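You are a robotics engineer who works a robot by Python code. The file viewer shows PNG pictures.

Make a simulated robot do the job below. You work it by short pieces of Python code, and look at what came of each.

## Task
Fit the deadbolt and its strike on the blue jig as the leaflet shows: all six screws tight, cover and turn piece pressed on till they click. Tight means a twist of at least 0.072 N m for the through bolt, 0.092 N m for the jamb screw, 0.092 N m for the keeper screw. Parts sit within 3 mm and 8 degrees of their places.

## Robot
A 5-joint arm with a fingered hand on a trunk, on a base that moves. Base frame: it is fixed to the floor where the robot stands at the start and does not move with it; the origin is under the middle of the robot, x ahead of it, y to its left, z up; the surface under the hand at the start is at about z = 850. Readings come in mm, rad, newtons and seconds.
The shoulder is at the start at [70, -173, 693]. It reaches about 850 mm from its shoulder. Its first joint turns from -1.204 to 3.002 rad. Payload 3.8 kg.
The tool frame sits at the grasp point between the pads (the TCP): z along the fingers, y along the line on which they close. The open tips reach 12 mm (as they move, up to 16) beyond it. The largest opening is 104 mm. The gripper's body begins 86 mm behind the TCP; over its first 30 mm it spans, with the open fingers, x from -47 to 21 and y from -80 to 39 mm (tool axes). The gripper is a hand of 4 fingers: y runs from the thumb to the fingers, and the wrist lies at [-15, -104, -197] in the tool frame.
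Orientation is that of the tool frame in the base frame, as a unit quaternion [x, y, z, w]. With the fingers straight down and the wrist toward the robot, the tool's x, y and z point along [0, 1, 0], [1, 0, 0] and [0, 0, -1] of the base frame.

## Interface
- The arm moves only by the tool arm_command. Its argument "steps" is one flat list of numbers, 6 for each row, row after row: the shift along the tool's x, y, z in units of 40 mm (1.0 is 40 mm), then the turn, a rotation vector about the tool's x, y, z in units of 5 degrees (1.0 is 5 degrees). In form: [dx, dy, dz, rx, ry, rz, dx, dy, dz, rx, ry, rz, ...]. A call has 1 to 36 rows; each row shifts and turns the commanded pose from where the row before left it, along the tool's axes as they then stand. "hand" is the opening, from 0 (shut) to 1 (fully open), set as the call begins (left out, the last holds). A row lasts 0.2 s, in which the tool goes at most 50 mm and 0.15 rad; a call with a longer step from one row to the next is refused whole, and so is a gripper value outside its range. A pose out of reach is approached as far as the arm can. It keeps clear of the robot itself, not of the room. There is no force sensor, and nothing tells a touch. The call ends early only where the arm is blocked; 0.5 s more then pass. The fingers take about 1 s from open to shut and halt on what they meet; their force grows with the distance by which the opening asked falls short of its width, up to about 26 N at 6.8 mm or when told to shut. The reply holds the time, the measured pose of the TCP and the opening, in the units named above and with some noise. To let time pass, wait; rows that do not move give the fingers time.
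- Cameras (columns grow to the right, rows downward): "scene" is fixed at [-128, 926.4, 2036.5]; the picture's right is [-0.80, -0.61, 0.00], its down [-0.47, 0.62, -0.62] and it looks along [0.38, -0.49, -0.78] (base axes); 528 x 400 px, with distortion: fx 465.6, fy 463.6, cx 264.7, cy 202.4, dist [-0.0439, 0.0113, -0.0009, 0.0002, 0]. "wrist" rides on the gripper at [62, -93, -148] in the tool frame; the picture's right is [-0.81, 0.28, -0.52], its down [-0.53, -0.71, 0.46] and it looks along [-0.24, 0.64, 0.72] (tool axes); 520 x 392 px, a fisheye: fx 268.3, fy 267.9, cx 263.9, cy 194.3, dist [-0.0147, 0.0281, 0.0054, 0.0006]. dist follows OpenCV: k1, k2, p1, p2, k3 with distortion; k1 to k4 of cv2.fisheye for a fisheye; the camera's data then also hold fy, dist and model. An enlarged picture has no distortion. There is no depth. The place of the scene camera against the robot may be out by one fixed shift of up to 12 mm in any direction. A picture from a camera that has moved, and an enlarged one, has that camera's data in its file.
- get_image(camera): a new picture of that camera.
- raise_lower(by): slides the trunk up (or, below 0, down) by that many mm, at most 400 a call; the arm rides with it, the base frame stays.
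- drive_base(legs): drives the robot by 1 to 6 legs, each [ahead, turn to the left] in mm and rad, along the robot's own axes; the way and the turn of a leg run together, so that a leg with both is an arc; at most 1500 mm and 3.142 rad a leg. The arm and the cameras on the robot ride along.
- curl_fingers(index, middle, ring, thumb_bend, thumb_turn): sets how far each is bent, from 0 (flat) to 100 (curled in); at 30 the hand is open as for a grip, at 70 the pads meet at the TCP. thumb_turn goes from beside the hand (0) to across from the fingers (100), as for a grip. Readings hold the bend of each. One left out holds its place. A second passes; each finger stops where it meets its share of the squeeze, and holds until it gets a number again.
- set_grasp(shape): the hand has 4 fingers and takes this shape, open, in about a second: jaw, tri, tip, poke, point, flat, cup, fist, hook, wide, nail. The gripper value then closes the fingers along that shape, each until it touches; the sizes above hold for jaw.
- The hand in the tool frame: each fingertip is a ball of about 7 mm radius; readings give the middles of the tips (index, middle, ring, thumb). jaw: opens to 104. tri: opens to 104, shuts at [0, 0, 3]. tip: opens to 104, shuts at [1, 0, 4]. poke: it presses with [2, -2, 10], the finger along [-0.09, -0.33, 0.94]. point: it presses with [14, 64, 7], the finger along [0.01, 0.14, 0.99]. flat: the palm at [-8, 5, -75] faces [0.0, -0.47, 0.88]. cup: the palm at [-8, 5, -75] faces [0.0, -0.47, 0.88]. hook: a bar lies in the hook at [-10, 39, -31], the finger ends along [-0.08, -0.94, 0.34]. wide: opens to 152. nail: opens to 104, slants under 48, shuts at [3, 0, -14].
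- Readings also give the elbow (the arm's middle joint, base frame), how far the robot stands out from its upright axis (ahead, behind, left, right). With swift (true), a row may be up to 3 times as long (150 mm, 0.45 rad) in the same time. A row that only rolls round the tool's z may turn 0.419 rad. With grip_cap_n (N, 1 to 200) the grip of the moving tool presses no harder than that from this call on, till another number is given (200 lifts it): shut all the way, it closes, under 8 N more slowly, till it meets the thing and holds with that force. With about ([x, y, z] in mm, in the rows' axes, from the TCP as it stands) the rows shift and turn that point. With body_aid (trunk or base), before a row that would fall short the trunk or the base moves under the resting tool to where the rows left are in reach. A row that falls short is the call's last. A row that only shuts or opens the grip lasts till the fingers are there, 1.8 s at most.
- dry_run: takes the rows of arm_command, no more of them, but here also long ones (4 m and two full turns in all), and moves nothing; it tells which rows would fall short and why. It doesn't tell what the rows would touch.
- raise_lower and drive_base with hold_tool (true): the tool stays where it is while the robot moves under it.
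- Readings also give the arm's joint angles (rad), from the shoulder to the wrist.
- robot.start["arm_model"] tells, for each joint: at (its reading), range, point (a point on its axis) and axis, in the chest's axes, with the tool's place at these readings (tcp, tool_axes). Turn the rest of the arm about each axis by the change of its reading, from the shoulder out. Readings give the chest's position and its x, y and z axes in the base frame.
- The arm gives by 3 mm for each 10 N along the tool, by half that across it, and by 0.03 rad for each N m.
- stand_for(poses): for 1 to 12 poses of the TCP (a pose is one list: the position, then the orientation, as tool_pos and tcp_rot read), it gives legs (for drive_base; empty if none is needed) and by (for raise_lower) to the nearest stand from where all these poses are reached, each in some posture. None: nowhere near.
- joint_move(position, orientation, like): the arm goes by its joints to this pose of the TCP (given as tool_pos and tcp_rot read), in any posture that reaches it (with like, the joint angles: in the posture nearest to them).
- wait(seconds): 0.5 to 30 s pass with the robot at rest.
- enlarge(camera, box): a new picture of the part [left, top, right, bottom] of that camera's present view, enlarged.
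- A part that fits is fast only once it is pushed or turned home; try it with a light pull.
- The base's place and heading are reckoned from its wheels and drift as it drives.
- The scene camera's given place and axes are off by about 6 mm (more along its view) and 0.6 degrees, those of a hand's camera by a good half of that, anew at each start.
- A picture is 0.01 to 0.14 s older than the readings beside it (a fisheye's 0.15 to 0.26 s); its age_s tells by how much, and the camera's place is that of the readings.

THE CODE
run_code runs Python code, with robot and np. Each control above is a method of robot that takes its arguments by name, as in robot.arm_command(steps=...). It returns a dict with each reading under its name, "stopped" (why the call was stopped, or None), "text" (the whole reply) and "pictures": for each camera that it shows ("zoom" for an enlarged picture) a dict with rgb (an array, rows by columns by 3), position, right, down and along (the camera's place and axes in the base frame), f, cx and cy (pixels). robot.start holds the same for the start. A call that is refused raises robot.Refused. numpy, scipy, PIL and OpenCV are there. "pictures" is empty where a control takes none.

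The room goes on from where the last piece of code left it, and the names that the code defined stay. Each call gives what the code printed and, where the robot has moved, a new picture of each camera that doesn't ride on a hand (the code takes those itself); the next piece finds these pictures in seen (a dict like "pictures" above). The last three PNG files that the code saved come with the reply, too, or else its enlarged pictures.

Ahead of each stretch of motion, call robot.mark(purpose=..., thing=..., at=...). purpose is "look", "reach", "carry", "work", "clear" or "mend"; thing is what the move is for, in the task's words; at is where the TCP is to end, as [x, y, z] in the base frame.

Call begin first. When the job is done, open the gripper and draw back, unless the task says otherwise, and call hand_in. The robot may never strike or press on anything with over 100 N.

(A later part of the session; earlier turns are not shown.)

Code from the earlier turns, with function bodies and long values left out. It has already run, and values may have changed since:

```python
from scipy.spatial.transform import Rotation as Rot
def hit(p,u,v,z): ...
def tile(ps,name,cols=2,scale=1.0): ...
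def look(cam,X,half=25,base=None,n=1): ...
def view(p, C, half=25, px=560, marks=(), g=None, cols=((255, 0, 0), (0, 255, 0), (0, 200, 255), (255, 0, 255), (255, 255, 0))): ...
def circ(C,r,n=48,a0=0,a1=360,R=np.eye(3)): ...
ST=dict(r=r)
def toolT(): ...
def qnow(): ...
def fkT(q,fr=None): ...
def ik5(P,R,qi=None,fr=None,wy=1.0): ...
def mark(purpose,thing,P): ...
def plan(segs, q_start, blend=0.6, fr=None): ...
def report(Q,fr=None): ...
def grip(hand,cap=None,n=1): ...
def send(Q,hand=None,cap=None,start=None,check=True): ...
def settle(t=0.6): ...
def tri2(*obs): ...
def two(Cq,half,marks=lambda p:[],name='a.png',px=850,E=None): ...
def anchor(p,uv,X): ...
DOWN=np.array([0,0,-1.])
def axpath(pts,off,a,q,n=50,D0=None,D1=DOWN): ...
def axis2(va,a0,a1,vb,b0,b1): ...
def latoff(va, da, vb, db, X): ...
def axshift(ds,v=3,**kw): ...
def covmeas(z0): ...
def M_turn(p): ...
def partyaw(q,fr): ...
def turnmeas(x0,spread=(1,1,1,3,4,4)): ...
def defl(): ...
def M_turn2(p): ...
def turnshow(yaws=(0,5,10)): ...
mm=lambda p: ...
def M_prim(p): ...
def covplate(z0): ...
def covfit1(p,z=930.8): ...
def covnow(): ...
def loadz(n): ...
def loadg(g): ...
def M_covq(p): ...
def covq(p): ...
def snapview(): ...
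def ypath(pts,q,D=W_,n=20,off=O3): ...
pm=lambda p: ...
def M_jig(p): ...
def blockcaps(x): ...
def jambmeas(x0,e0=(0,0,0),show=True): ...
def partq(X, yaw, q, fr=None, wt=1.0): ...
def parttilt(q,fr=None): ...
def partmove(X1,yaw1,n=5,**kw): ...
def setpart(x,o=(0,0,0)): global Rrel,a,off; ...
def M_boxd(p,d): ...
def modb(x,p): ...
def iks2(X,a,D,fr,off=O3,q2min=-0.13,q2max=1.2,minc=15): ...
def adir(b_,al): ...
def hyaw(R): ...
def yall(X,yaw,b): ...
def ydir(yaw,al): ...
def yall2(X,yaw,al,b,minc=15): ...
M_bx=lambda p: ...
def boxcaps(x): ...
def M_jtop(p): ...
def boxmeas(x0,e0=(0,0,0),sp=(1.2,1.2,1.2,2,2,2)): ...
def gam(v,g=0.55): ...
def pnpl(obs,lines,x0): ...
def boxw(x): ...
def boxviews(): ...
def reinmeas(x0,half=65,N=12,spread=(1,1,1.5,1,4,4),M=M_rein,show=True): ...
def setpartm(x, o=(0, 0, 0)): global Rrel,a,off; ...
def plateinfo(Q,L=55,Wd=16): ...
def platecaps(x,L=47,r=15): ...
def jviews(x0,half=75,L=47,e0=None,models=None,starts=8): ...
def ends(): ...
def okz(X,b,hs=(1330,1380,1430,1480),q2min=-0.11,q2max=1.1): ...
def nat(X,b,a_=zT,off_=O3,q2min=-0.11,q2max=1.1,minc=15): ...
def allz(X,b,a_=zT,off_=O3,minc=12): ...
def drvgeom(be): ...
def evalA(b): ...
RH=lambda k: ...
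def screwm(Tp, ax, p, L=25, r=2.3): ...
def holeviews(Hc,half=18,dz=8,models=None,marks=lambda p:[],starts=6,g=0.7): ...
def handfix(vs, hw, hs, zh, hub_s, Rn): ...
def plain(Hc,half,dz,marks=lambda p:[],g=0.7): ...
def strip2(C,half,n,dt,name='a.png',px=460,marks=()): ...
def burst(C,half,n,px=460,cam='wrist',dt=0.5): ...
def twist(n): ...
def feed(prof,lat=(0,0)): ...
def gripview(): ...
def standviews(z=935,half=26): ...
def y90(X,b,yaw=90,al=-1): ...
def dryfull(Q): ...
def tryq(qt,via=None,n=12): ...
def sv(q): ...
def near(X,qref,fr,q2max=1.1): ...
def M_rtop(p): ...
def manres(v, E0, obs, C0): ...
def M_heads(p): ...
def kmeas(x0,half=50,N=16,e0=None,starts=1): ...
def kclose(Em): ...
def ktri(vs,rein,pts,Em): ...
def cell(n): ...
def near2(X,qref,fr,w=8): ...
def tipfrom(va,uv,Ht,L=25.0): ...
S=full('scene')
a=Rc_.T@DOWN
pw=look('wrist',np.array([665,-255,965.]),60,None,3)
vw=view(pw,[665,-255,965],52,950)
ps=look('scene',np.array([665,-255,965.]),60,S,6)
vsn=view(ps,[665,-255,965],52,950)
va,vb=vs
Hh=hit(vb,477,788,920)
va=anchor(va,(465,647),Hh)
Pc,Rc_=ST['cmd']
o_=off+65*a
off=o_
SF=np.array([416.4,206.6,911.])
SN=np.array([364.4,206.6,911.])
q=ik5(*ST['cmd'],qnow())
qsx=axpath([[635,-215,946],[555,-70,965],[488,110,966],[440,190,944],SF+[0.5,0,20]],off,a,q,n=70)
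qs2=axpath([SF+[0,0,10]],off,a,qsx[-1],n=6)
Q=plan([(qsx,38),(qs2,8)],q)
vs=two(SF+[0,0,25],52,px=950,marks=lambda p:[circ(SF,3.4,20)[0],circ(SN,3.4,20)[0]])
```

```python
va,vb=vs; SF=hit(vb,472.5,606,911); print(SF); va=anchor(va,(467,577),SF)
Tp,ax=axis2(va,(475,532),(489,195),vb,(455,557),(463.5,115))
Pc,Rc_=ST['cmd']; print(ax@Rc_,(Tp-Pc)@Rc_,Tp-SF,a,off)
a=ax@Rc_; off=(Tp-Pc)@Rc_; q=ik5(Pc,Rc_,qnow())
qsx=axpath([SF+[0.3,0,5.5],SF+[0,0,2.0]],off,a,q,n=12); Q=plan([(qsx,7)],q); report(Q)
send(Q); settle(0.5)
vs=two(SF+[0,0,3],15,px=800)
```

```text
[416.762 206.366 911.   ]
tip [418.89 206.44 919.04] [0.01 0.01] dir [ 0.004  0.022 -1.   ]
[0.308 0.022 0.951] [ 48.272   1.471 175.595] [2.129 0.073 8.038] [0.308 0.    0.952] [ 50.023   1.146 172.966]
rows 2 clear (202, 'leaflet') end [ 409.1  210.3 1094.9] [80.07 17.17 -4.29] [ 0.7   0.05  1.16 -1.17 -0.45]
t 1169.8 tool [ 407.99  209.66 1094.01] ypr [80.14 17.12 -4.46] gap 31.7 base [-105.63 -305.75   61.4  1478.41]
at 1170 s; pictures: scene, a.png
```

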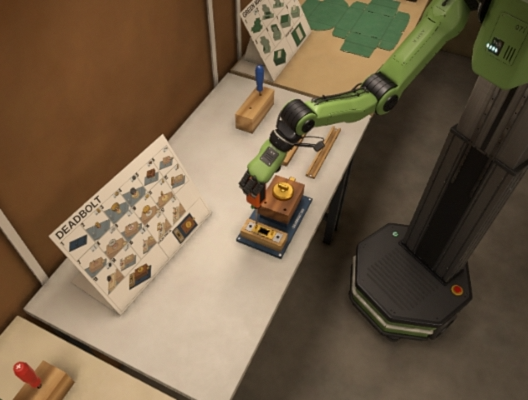

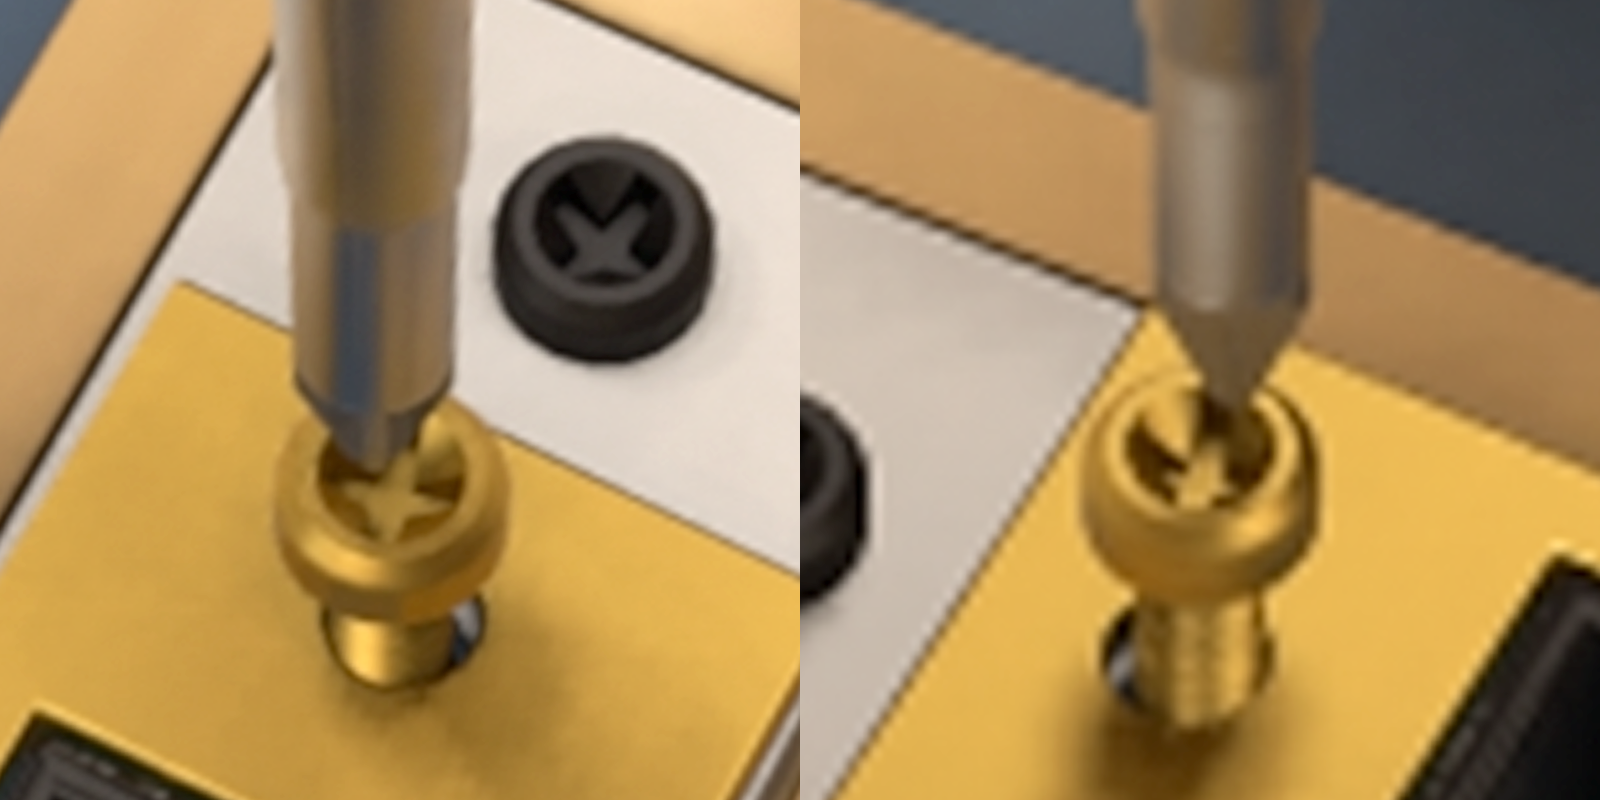

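```python
va,vb=vs; o=latoff(va,-19,vb,32,SF); print(o)
axshift([[-o[0]*0.85,-o[1]*0.85,-0.6],[0,0,-1.4]],v=2); settle(0.5)
vs=two(SF+[0,0,3],15,px=800)
```

```text
[-1.393  0.112]
t 1171.1 tool [ 408.93  208.76 1091.81] ypr [80.03 17.12 -4.47] gap 31.7 base [-105.66 -305.95   61.4  1478.41]
at 1172 s; pictures: scene, a.png
```

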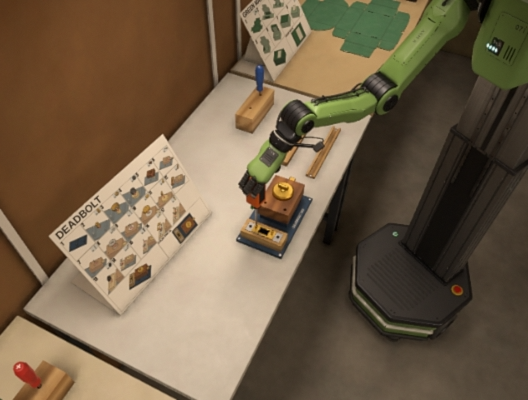

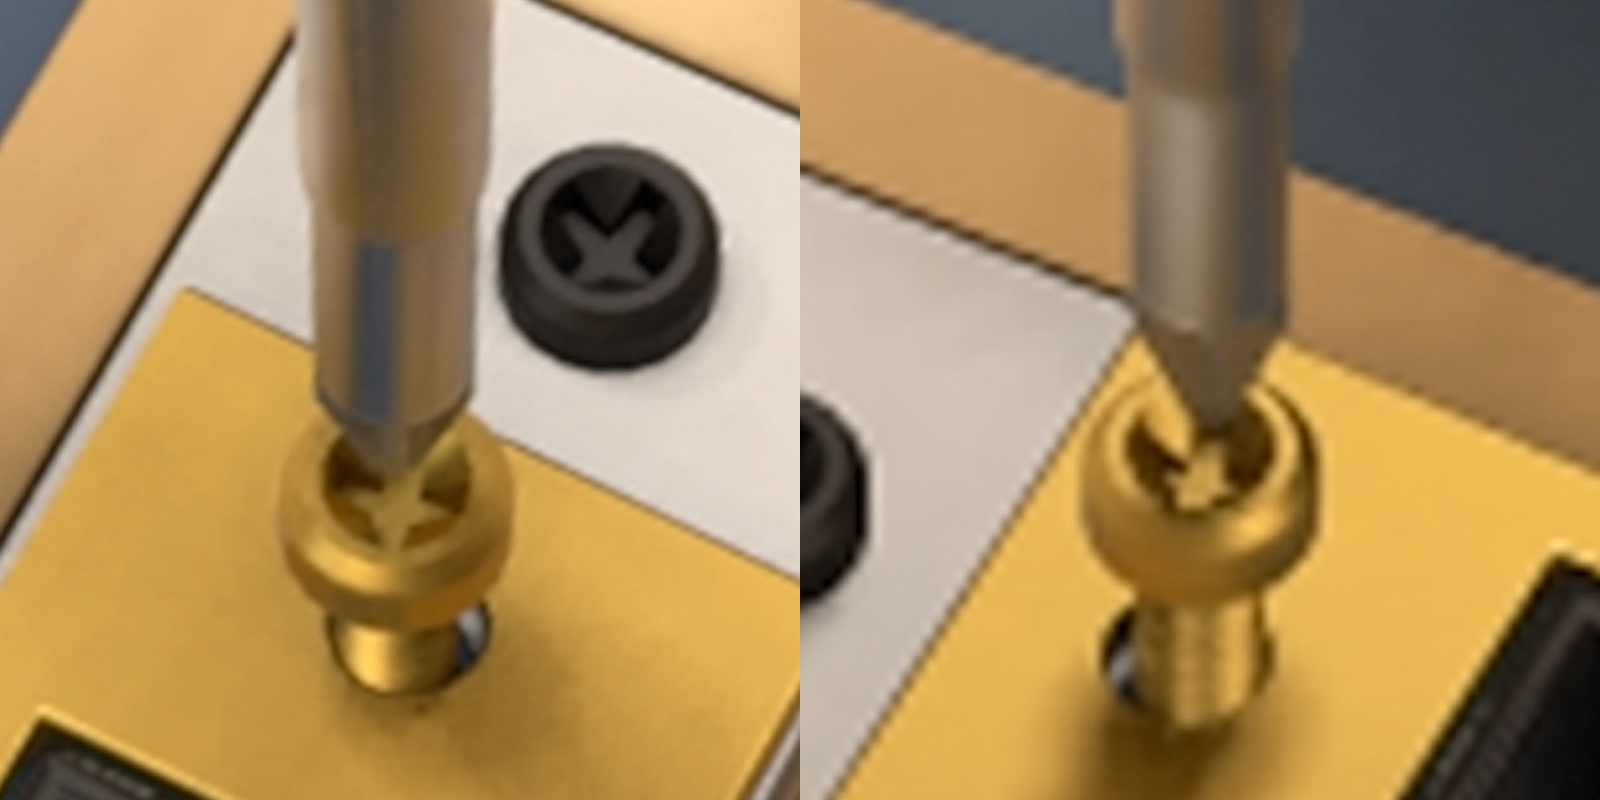

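```python
va,vb=vs; o=latoff(va,-3,vb,8,SF); print(o)
Z0=ST['cmd'][0][2]; ZM0=toolT()[0][2]; mark('work','keeper screw',ST['cmd'][0]-[0,0,20])
g0=gripview()
feed(np.r_[0.6,2.6,4.8,7.0,9.2,9.2+np.arange(1,32)*0.14],lat=-0.7*o); dz=toolT()[0][2]-ZM0; print('dz',dz,'cmd',ST['cmd'][0][2]-Z0,ST['r']['fingertips'])
def headmarks(Sx): return [circ(np.r_[Sx[:2],896.3],4.5,24)[0],circ(np.r_[Sx[:2],906],4.5,24)[0]]
g1=gripview(); p=look('scene',SF-[0,0,6],16,S,1); tile([g0,g1,gam(view(p,SF-[0,0,6],13,600,marks=headmarks(SF)),0.7)],'a.png',3)
```

```text
[-0.319 -0.032]
t 1179.2 tool [ 409.01  207.62 1082.21] ypr [79.91 17.26 -4.4 ] gap 31.5 base [-107.53 -306.09   61.4  1477.81]
dz -9.599999999999909 cmd -13.539999999084102 [[6.6, 24.0, 4.0], [-10.8, 24.1, 4.0], [-27.9, 24.3, 0.0], [-0.7, -27.2, 2.7]]
at 1181 s; pictures: scene, a.png
```

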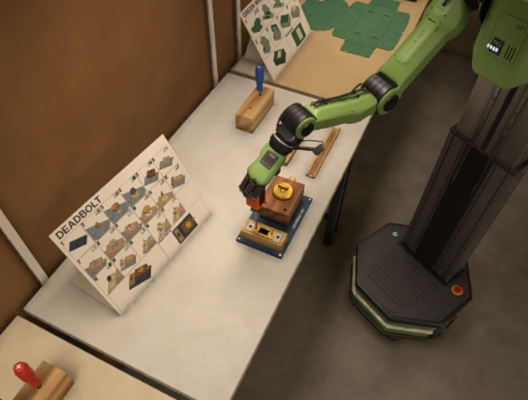

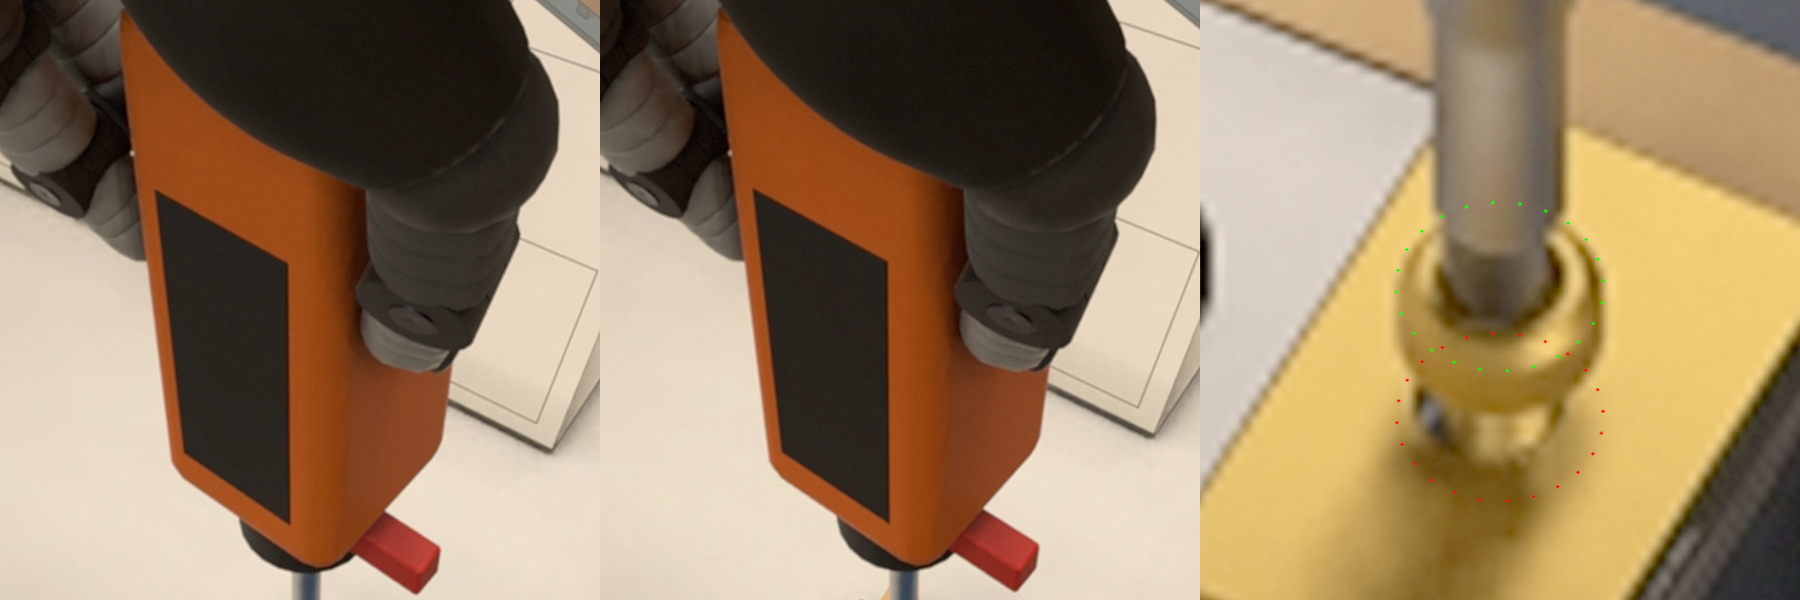

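```python
settle(0.5); dz=toolT()[0][2]-ZM0; c=ST['cmd'][0][2]-Z0; print(dz,c)
first=max(dz-c,0); first=max(4.0-first,0.3); n=34
feed(np.r_[first*0.5,first,first+np.arange(1,n+1)*0.125]); z1=toolT()[0][2]-ZM0; print('dz',z1,'cmd',ST['cmd'][0][2]-Z0,ST['r']['fingertips'])
p=look('scene',SF-[0,0,8],16,S,1); v=gam(view(p,SF-[0,0,8],13,700,marks=headmarks(SF)),0.7); tile([v],'a.png',1)
```

```text
-10.199999999999818 -13.539999999084102
t 1189.3 tool [ 410.6   206.9  1079.01] ypr [79.91 17.26 -4.4 ] gap 31.7 base [-107.41 -306.01   61.4  1477.81]
dz -12.800000000000182 cmd -18.4499999991408 [[6.6, 24.0, 4.0], [-10.8, 24.1, 4.0], [-27.1, 24.0, -0.3], [0.3, -27.1, 2.3]]
at 1190 s; pictures: scene, a.png
```

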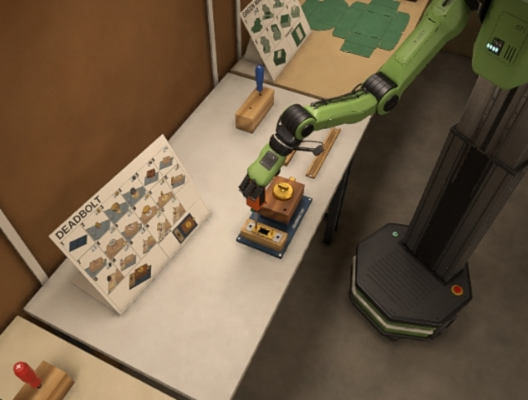

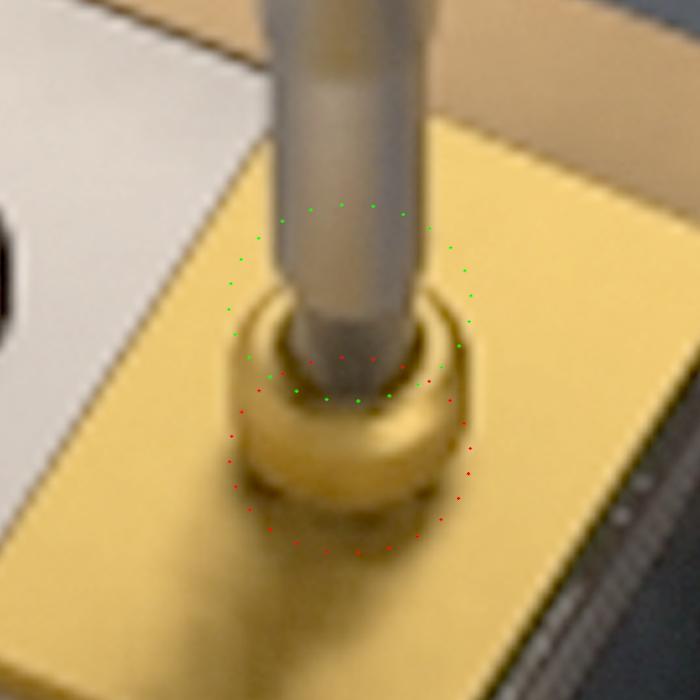

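```python
n=29; feed(np.arange(1,n+1)*0.065); z1=toolT()[0][2]-ZM0; print('dz',z1,'cmd',ST['cmd'][0][2]-Z0,ST['r']['fingertips'])
P,R=toolT(); print('twist',np.degrees(Rot.from_matrix(R@ST['cmd'][1].T).as_rotvec()).round(2))
p=look('scene',SF-[0,0,8],16,S,1); v=gam(view(p,SF-[0,0,8],13,700,marks=headmarks(SF)),0.7); tile([v],'a.png',1)
```

```text
t 1196.2 tool [ 410.69  208.92 1075.71] ypr [79.91 17.39 -4.31] gap 31.4 base [-107.65 -306.16   61.4  1477.81]
dz -16.09999999999991 cmd -20.334999998691046 [[6.6, 24.0, 4.0], [-10.8, 24.1, 4.0], [-27.8, 24.1, -0.6], [0.0, -26.4, 3.3]]
twist [ 0.03 -0.24  0.11]
at 1197 s; pictures: scene, a.png
```

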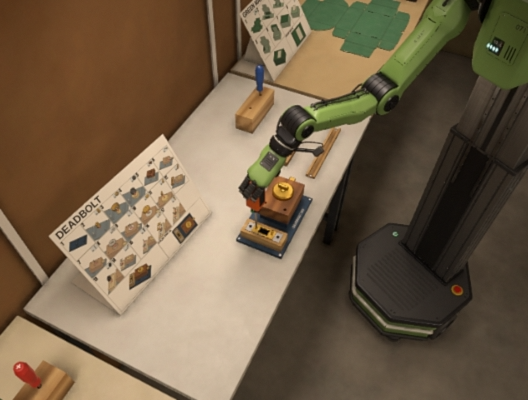

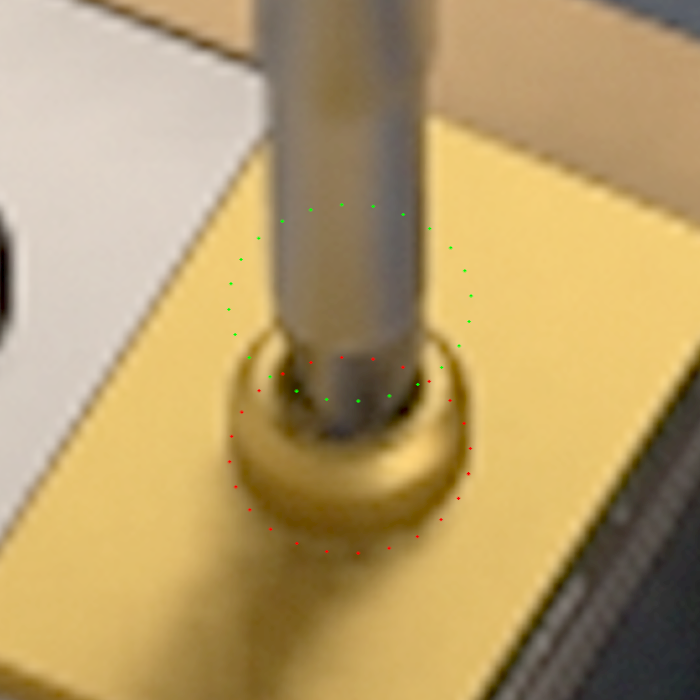

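```python
def tw():
    P,R=toolT(); print('dz',round(P[2]-ZM0,2),'df',round(P[2]-ZM0-(ST['cmd'][0][2]-Z0),2),'twist',np.degrees(Rot.from_matrix(R@ST['cmd'][1].T).as_rotvec()).round(2),ST['r']['fingertips'])
feed(np.r_[1.2,2.4,3.0,3.0+np.arange(1,9)*0.06]); tw()
p=look('scene',SF-[0,0,8],16,S,1); settle(0.5); tw(); p2=look('scene',SF-[0,0,8],16,S,1)
feed([-3,-6.0]); tw()
pw=look('wrist',SF-[0,0,8],16,None,2)
tile([gam(view(p_,SF-[0,0,9],10,630,marks=headmarks(SF)[:1]),0.7) for p_ in (p,p2,pw)],'a.png',3)
```

```text
t 1199.7 tool [ 410.97  206.72 1076.21] ypr [80.03 17.5  -4.31] gap 31.8 base [-108.64 -308.62   61.4  1478.51]
dz -15.6 df 8.21 twist [-0.01 -0.34  0.23] [[6.6, 24.0, 4.0], [-10.8, 24.1, 4.0], [-27.4, 23.3, 0.7], [1.1, -26.6, 2.9]]
dz -15.3 df 8.51 twist [ 0.09 -0.48  0.13] [[5.3, 24.3, 3.9], [-10.8, 24.1, 4.0], [-27.7, 24.0, -0.2], [0.1, -27.1, 3.1]]
t 1202.9 tool [ 411.97  207.64 1076.51] ypr [80.03 17.35 -4.52] gap 32.2 base [-106.98 -307.42   61.4  1477.61]
dz -15.3 df 2.52 twist [-0.21 -0.19  0.13] [[3.9, 22.8, 3.1], [-11.3, 23.2, 2.9], [-27.7, 23.3, 0.7], [1.3, -26.8, 2.7]]
at 1203 s; pictures: scene, a.png
```

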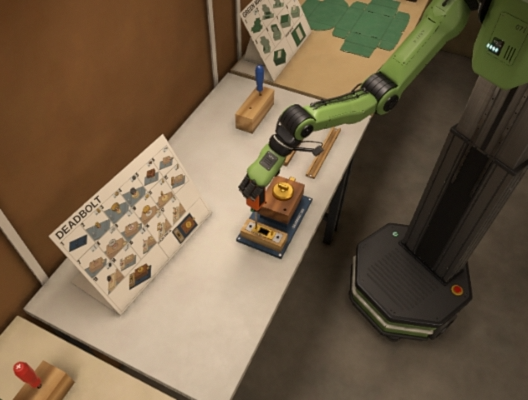

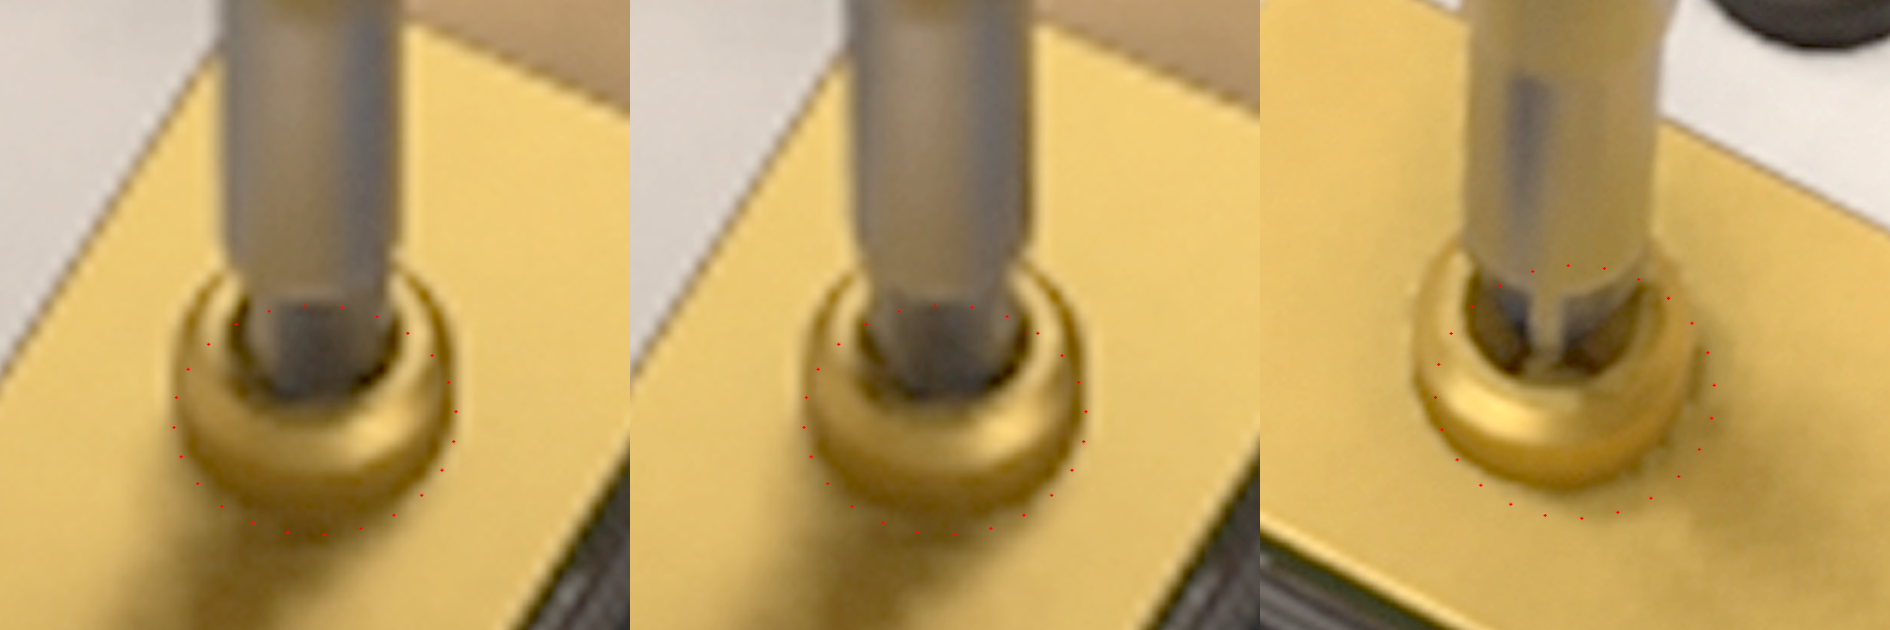

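```python
Pc,Rc_=ST['cmd']; X=Pc+Rc_@off; print(X); q=ik5(Pc,Rc_,qnow())
q1=axpath([X+[0,0,7],X+[0,0,15]],off,a,q,n=8); qsx=axpath([[402,206.6,918],SN+[8,0,12],SN+[0,0,9]],off,a,q1[-1],n=30); Q=plan([(q1,9),(qsx,20)],q); report(Q)
print(np.array([fkT(x)[0]+fkT(x)[1]@off for x in Q]).round(1))
mark('carry','power driver',fkT(Q[-1])[0]); send(Q); settle(0.6); print(ST['r']['finger_gap'],ST['r']['fingertips'])
vs=two(SN+[0,0,25],50,px=950,marks=lambda p:[circ(SN,3.4,20)[0]])
ps=look('scene',[425,206.6,899],26,S,10); pw=look('wrist',[425,206.6,899],28,None,4); tile([gam(view(p,[425,206.6,898],20,900),0.7) for p in (pw,ps)],'b.png',2)
```

```text
[418.169 206.294 893.185]
rows 6 clear (198, 'leaflet') end [ 356.4  209.7 1101.9] [86.54 17.55 -2.33] [ 0.62 -0.02  1.33 -1.26 -0.54]
[[418.2 206.3 900.1]
 [415.9 206.4 907.9]
 [405.6 206.7 915.6]
 [389.4 206.7 921.6]
 [372.3 206.6 923. ]
 [364.4 206.6 920. ]]
t 1204.8 tool [ 357.62  207.64 1101.21] ypr [86.42 17.61 -2.41] gap 31.5 base [-105.86 -306.93   61.4  1477.81]
31.4 [[6.1, 24.4, 3.4], [-11.1, 24.4, 3.6], [-26.7, 23.2, -0.4], [0.1, -27.1, 3.7]]
at 1205 s; pictures: scene, a.png, b.png
```

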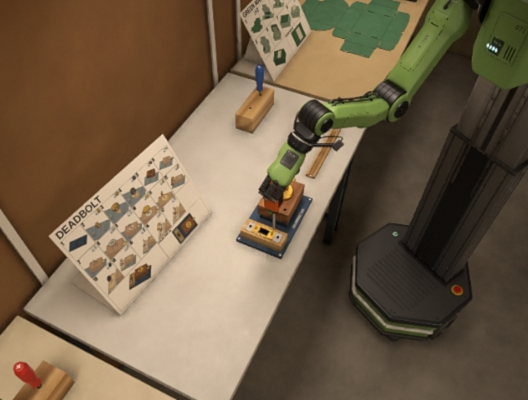

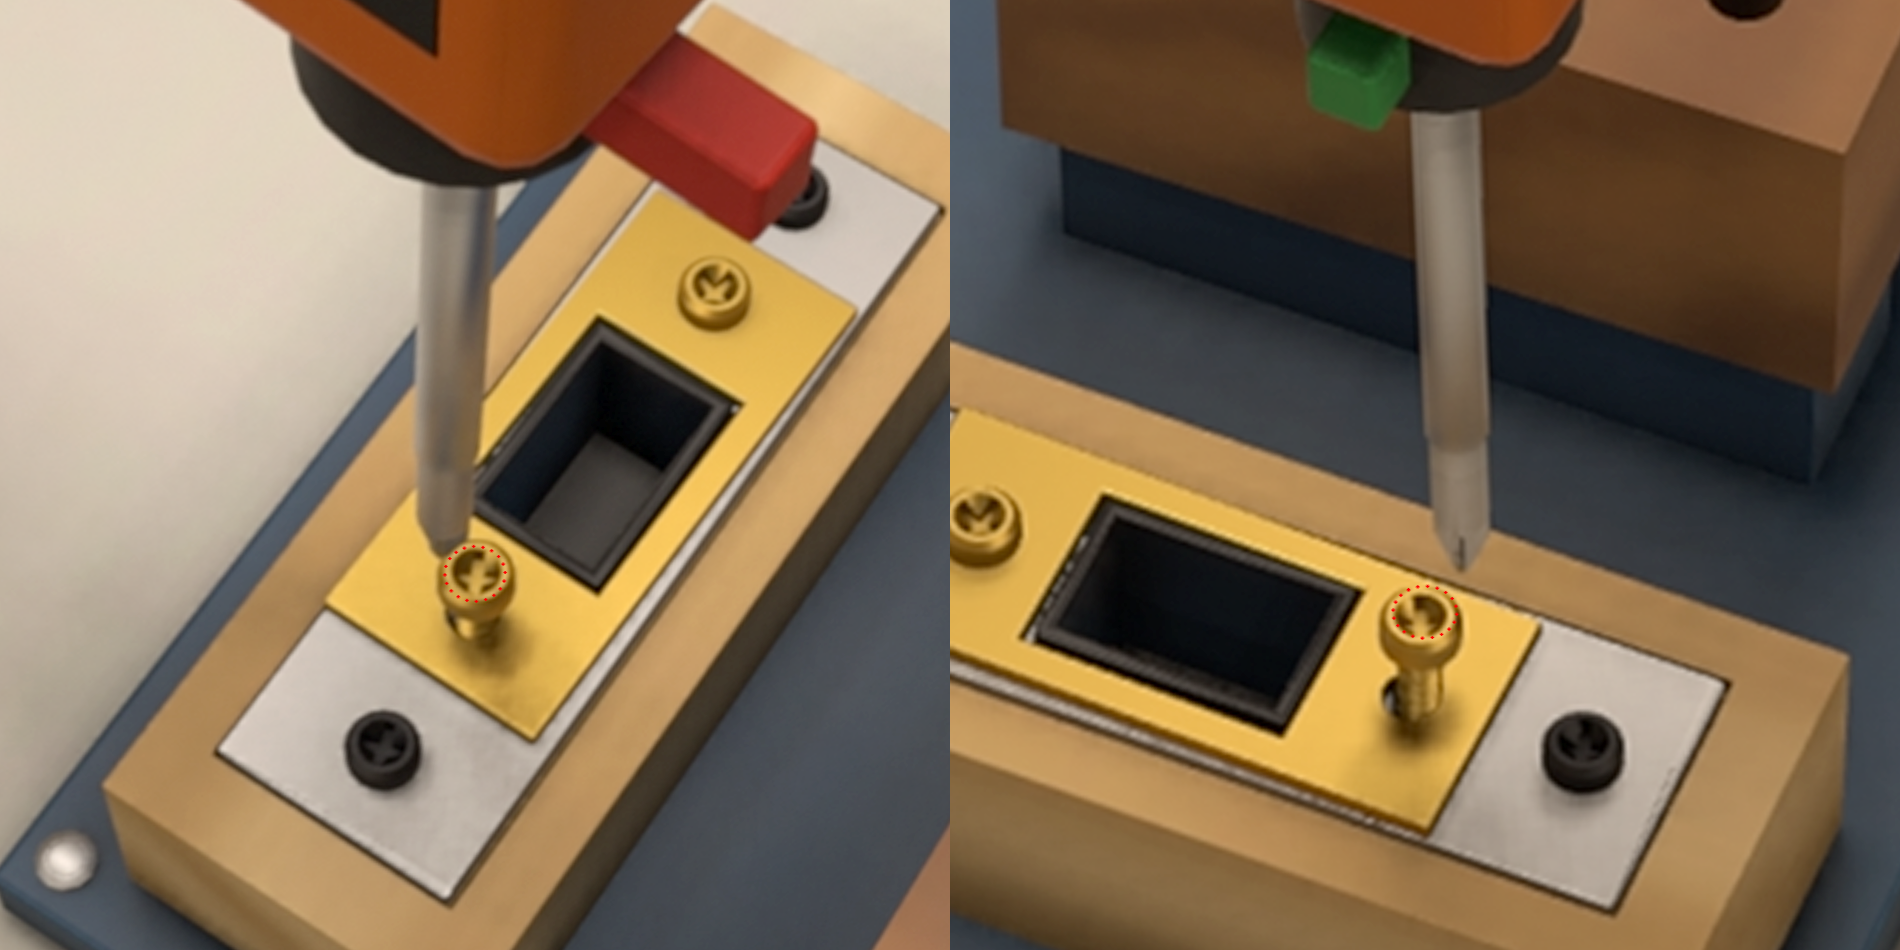

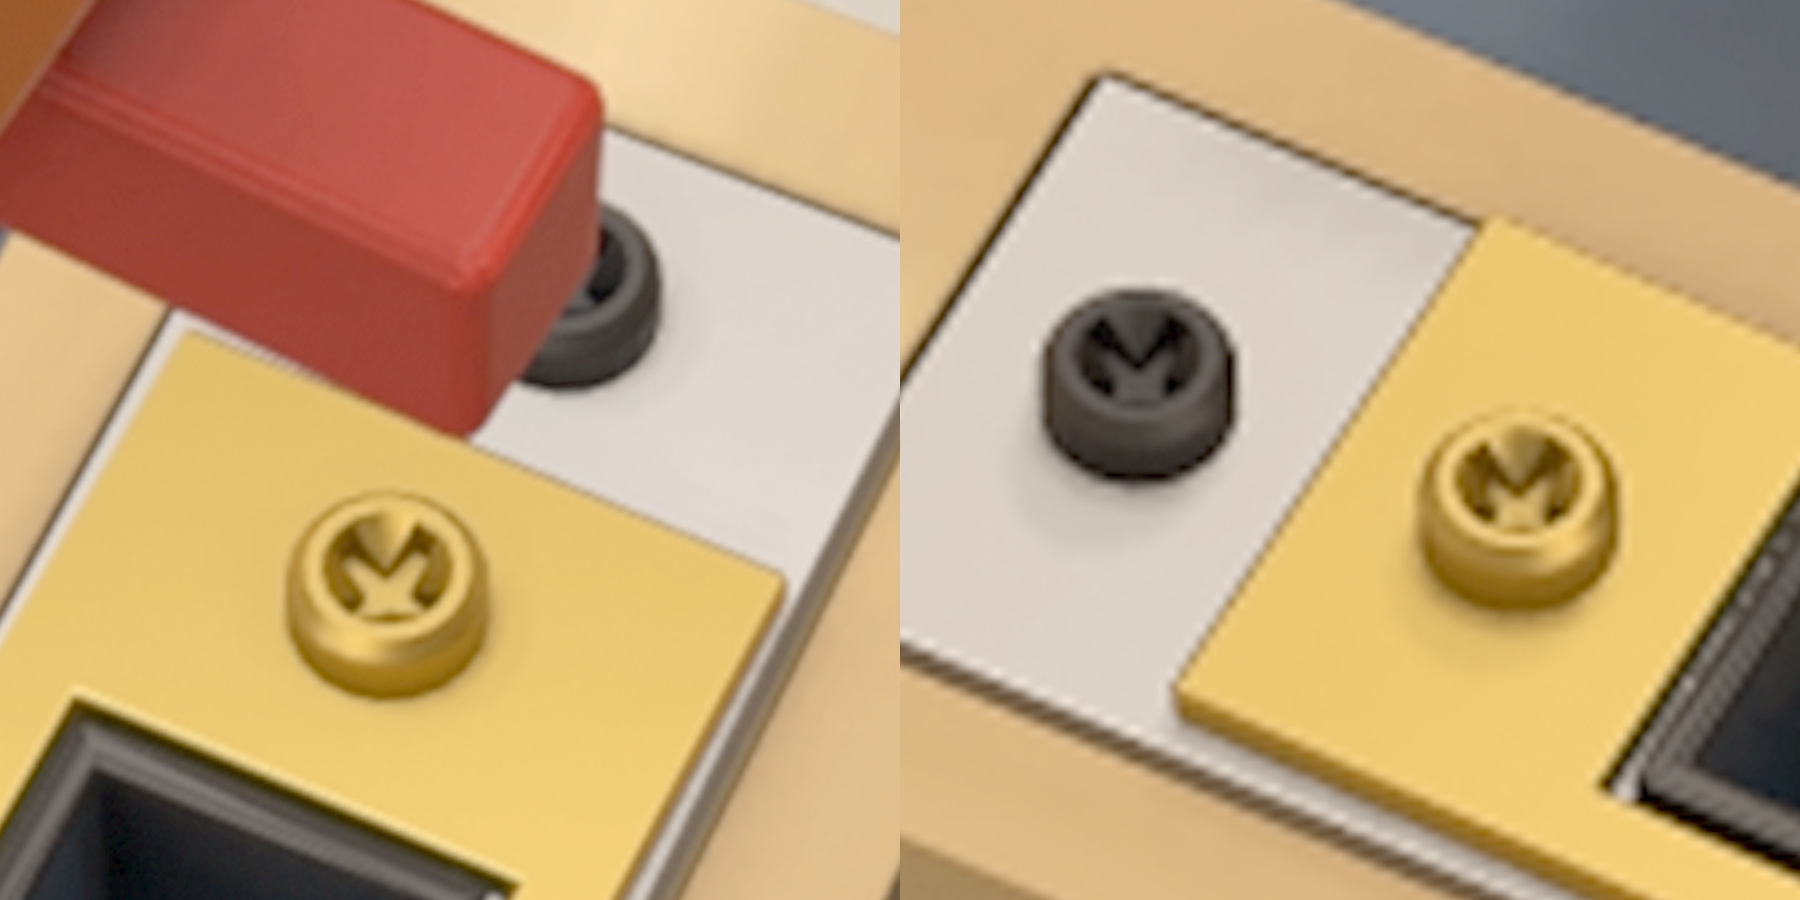

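```python
va,vb=vs; SN=hit(vb,471,612,911); print(SN); va=anchor(va,(477,573),SN)
for nm,a_,b_ in (('far brass',(714,285),(32,516)),('near black',(383,742),(632,742))):
    X,e=tri2((va,a_),(vb,b_)); print(nm,X.round(2),np.round(e[0],2))
Tp,ax=axis2(va,(441,557),(459,192),vb,(512,572),(496,118))
Pc,Rc_=ST['cmd']; print(ax@Rc_,(Tp-Pc)@Rc_,Tp-SN,a,off)
a=ax@Rc_; off=(Tp-Pc)@Rc_; q=ik5(Pc,Rc_,qnow())
qsx=axpath([SN+[-0.5,0.2,6],SN+[0,0,2.5]],off,a,q,n=12); Q=plan([(qsx,7)],q); report(Q)
send(Q); settle(0.5)
vs=two(SN+[0,0,3],15,px=800)
```

```text
[364.725 206.793 911.   ]
far brass [416.55 206.54 900.63] 0.16
near black [345.93 207.35 897.96] 0.17
tip [359.53 208.11 922.96] [0.07 0.07] dir [-0.032  0.016 -0.999]
[0.339 0.036 0.94 ] [ 52.07    2.598 171.226] [-5.198  1.315 11.96 ] [0.308 0.022 0.951] [ 48.272   1.471 175.595]
rows 4 clear (259, 'leaflet') end [ 355.6  210.7 1092.2] [89.73 19.43 -2.16] [ 0.61 -0.03  1.31 -1.24 -0.6 ]
t 1206.4 tool [ 355.47  208.58 1092.51] ypr [89.47 19.5  -2.24] gap 31.4 base [-105.96 -306.91   61.4  1477.81]
at 1207 s; pictures: scene, a.png
```

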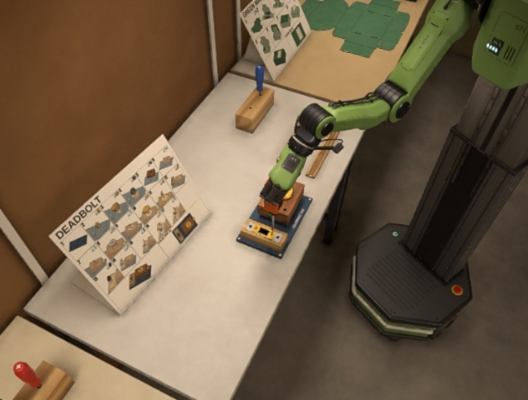

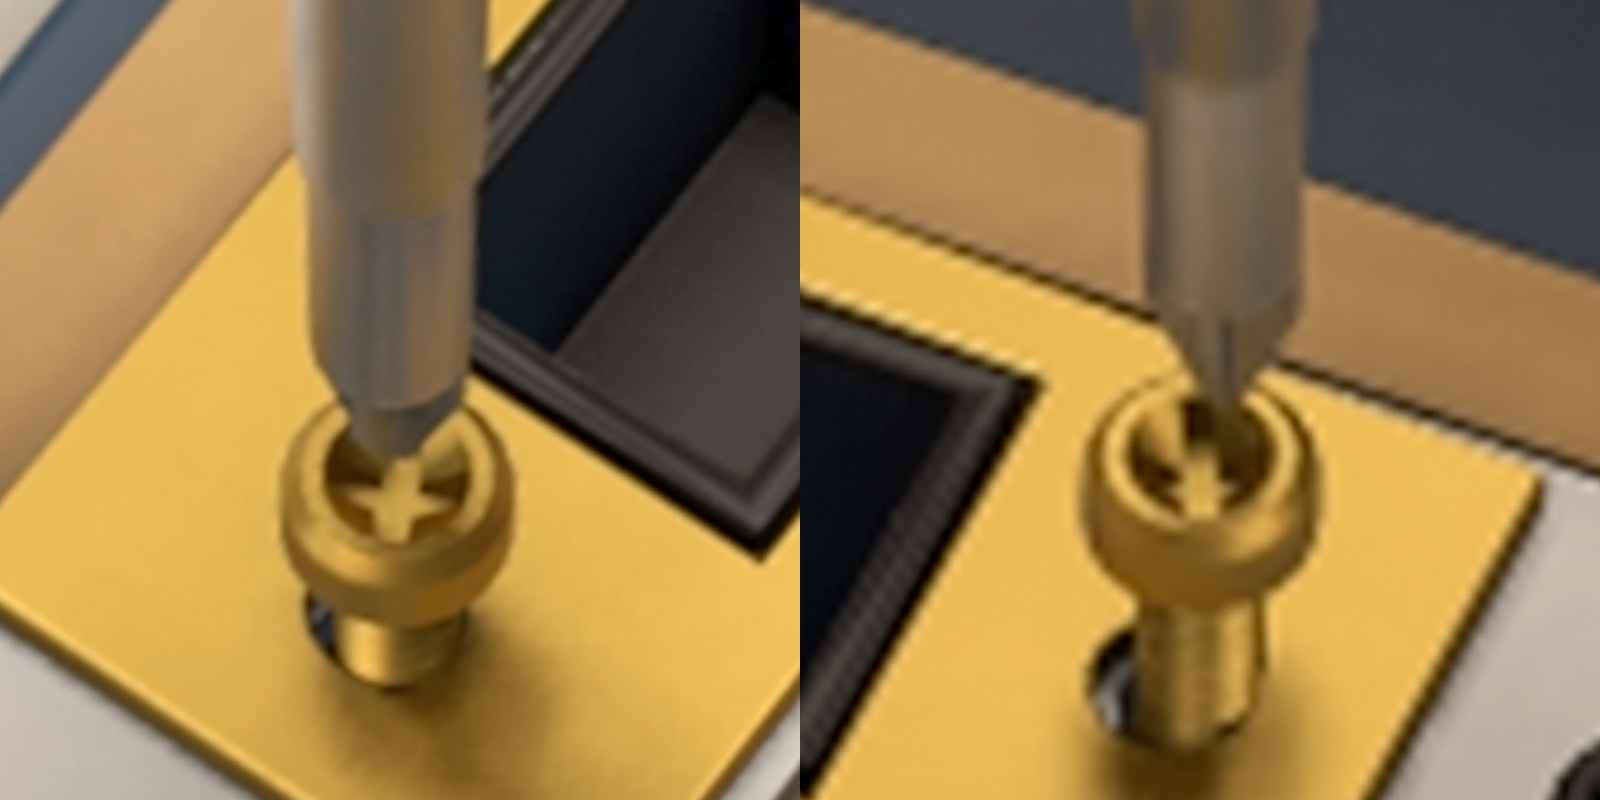

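```python
va,vb=vs; o=latoff(va,-7,vb,24,SN); print(o)
axshift([[-o[0]*0.85,-o[1]*0.85,-0.6],[0,0,-1.4]],v=2); settle(0.5)
vs=two(SN+[0,0,3],15,px=800)
```

```text
[-0.866 -0.267]
t 1207.5 tool [ 356.6   210.19 1091.41] ypr [89.47 19.38 -2.34] gap 31.4 base [-105.96 -306.91   61.4  1477.81]
at 1208 s; pictures: scene, a.png
```

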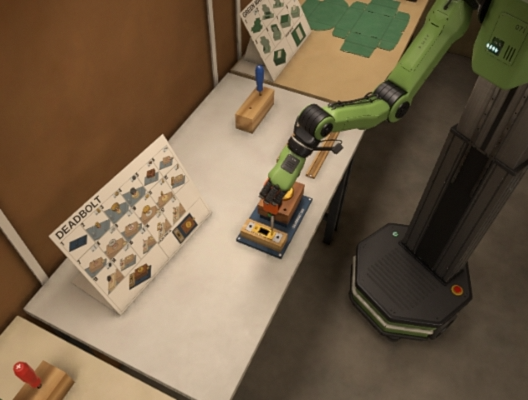

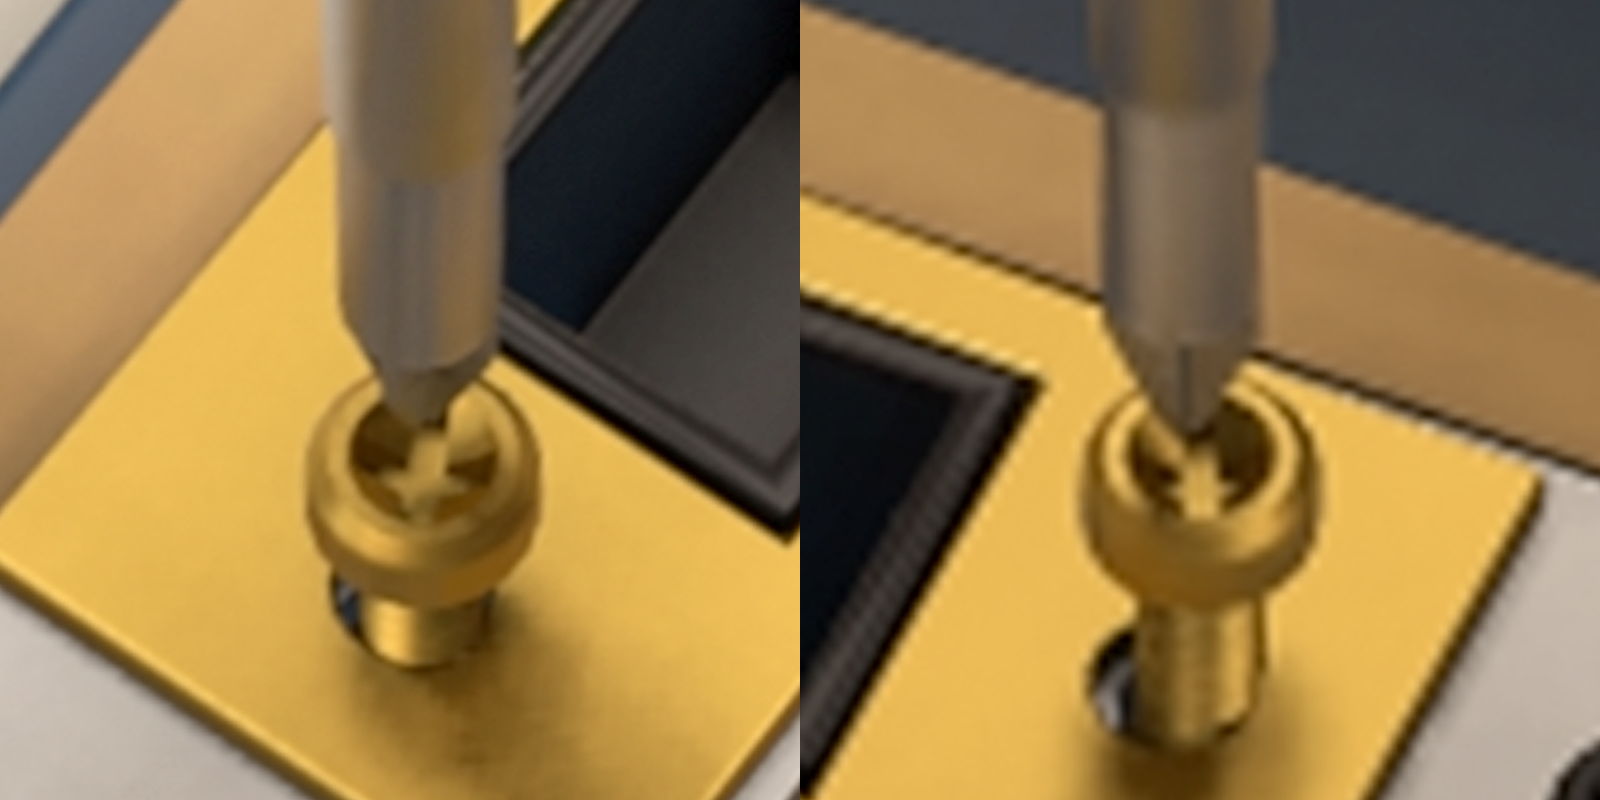

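```python
va,vb=vs; o=latoff(va,-4,vb,-17,SN); print(o)
Z0=ST['cmd'][0][2]; ZM0=toolT()[0][2]; mark('work','keeper screw',ST['cmd'][0]-[0,0,21])
feed(np.r_[0.6,2.8,5.2,7.6,10.0,10.6,10.6+np.arange(1,31)*0.10],lat=-0.6*o); tw()
p=look('scene',SN-[0,0,6],16,S,1); tile([gam(view(p,SN-[0,0,6],13,700,marks=headmarks(SN)),0.7)],'a.png',1)
```

```text
[0.479 0.511]
t 1215.2 tool [ 357.31  209.13 1082.51] ypr [89.36 19.64 -2.05] gap 31.8 base [-107.45 -307.22   61.4  1478.91]
dz -9.1 df 4.5 twist [ 0.23 -0.24 -0.21] [[7.3, 23.9, 3.8], [-11.1, 24.4, 3.6], [-26.7, 23.2, -0.4], [0.9, -27.4, 3.4]]
at 1216 s; pictures: scene, a.png
```

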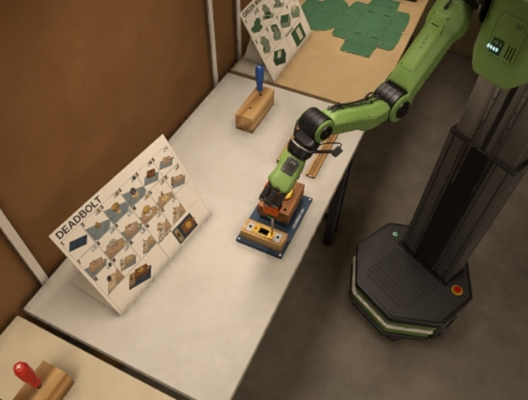

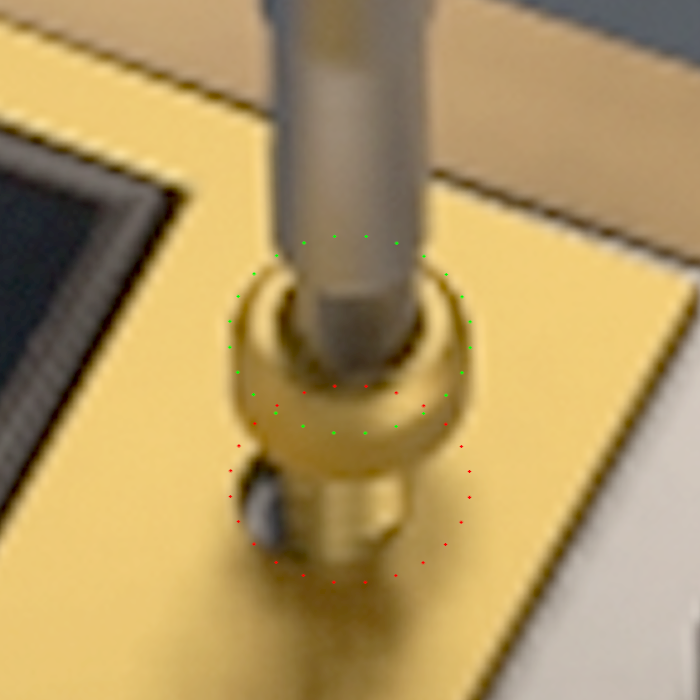

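```python
feed(0.3+np.arange(1,37)*0.10); tw()
p=look('scene',SN-[0,0,8],16,S,1); tile([gam(view(p,SN-[0,0,8],13,700,marks=headmarks(SN)),0.7)],'a.png',1)
```

```text
t 1226.3 tool [ 358.7   207.94 1076.91] ypr [89.25 19.62 -2.29] gap 31.3 base [-107.15 -306.77   61.4  1478.91]
dz -14.7 df 2.8 twist [ 0.03 -0.22 -0.16] [[7.3, 23.9, 3.8], [-11.1, 24.4, 3.6], [-27.7, 23.9, 0.1], [0.0, -27.1, 2.9]]
at 1227 s; pictures: scene, a.png
```

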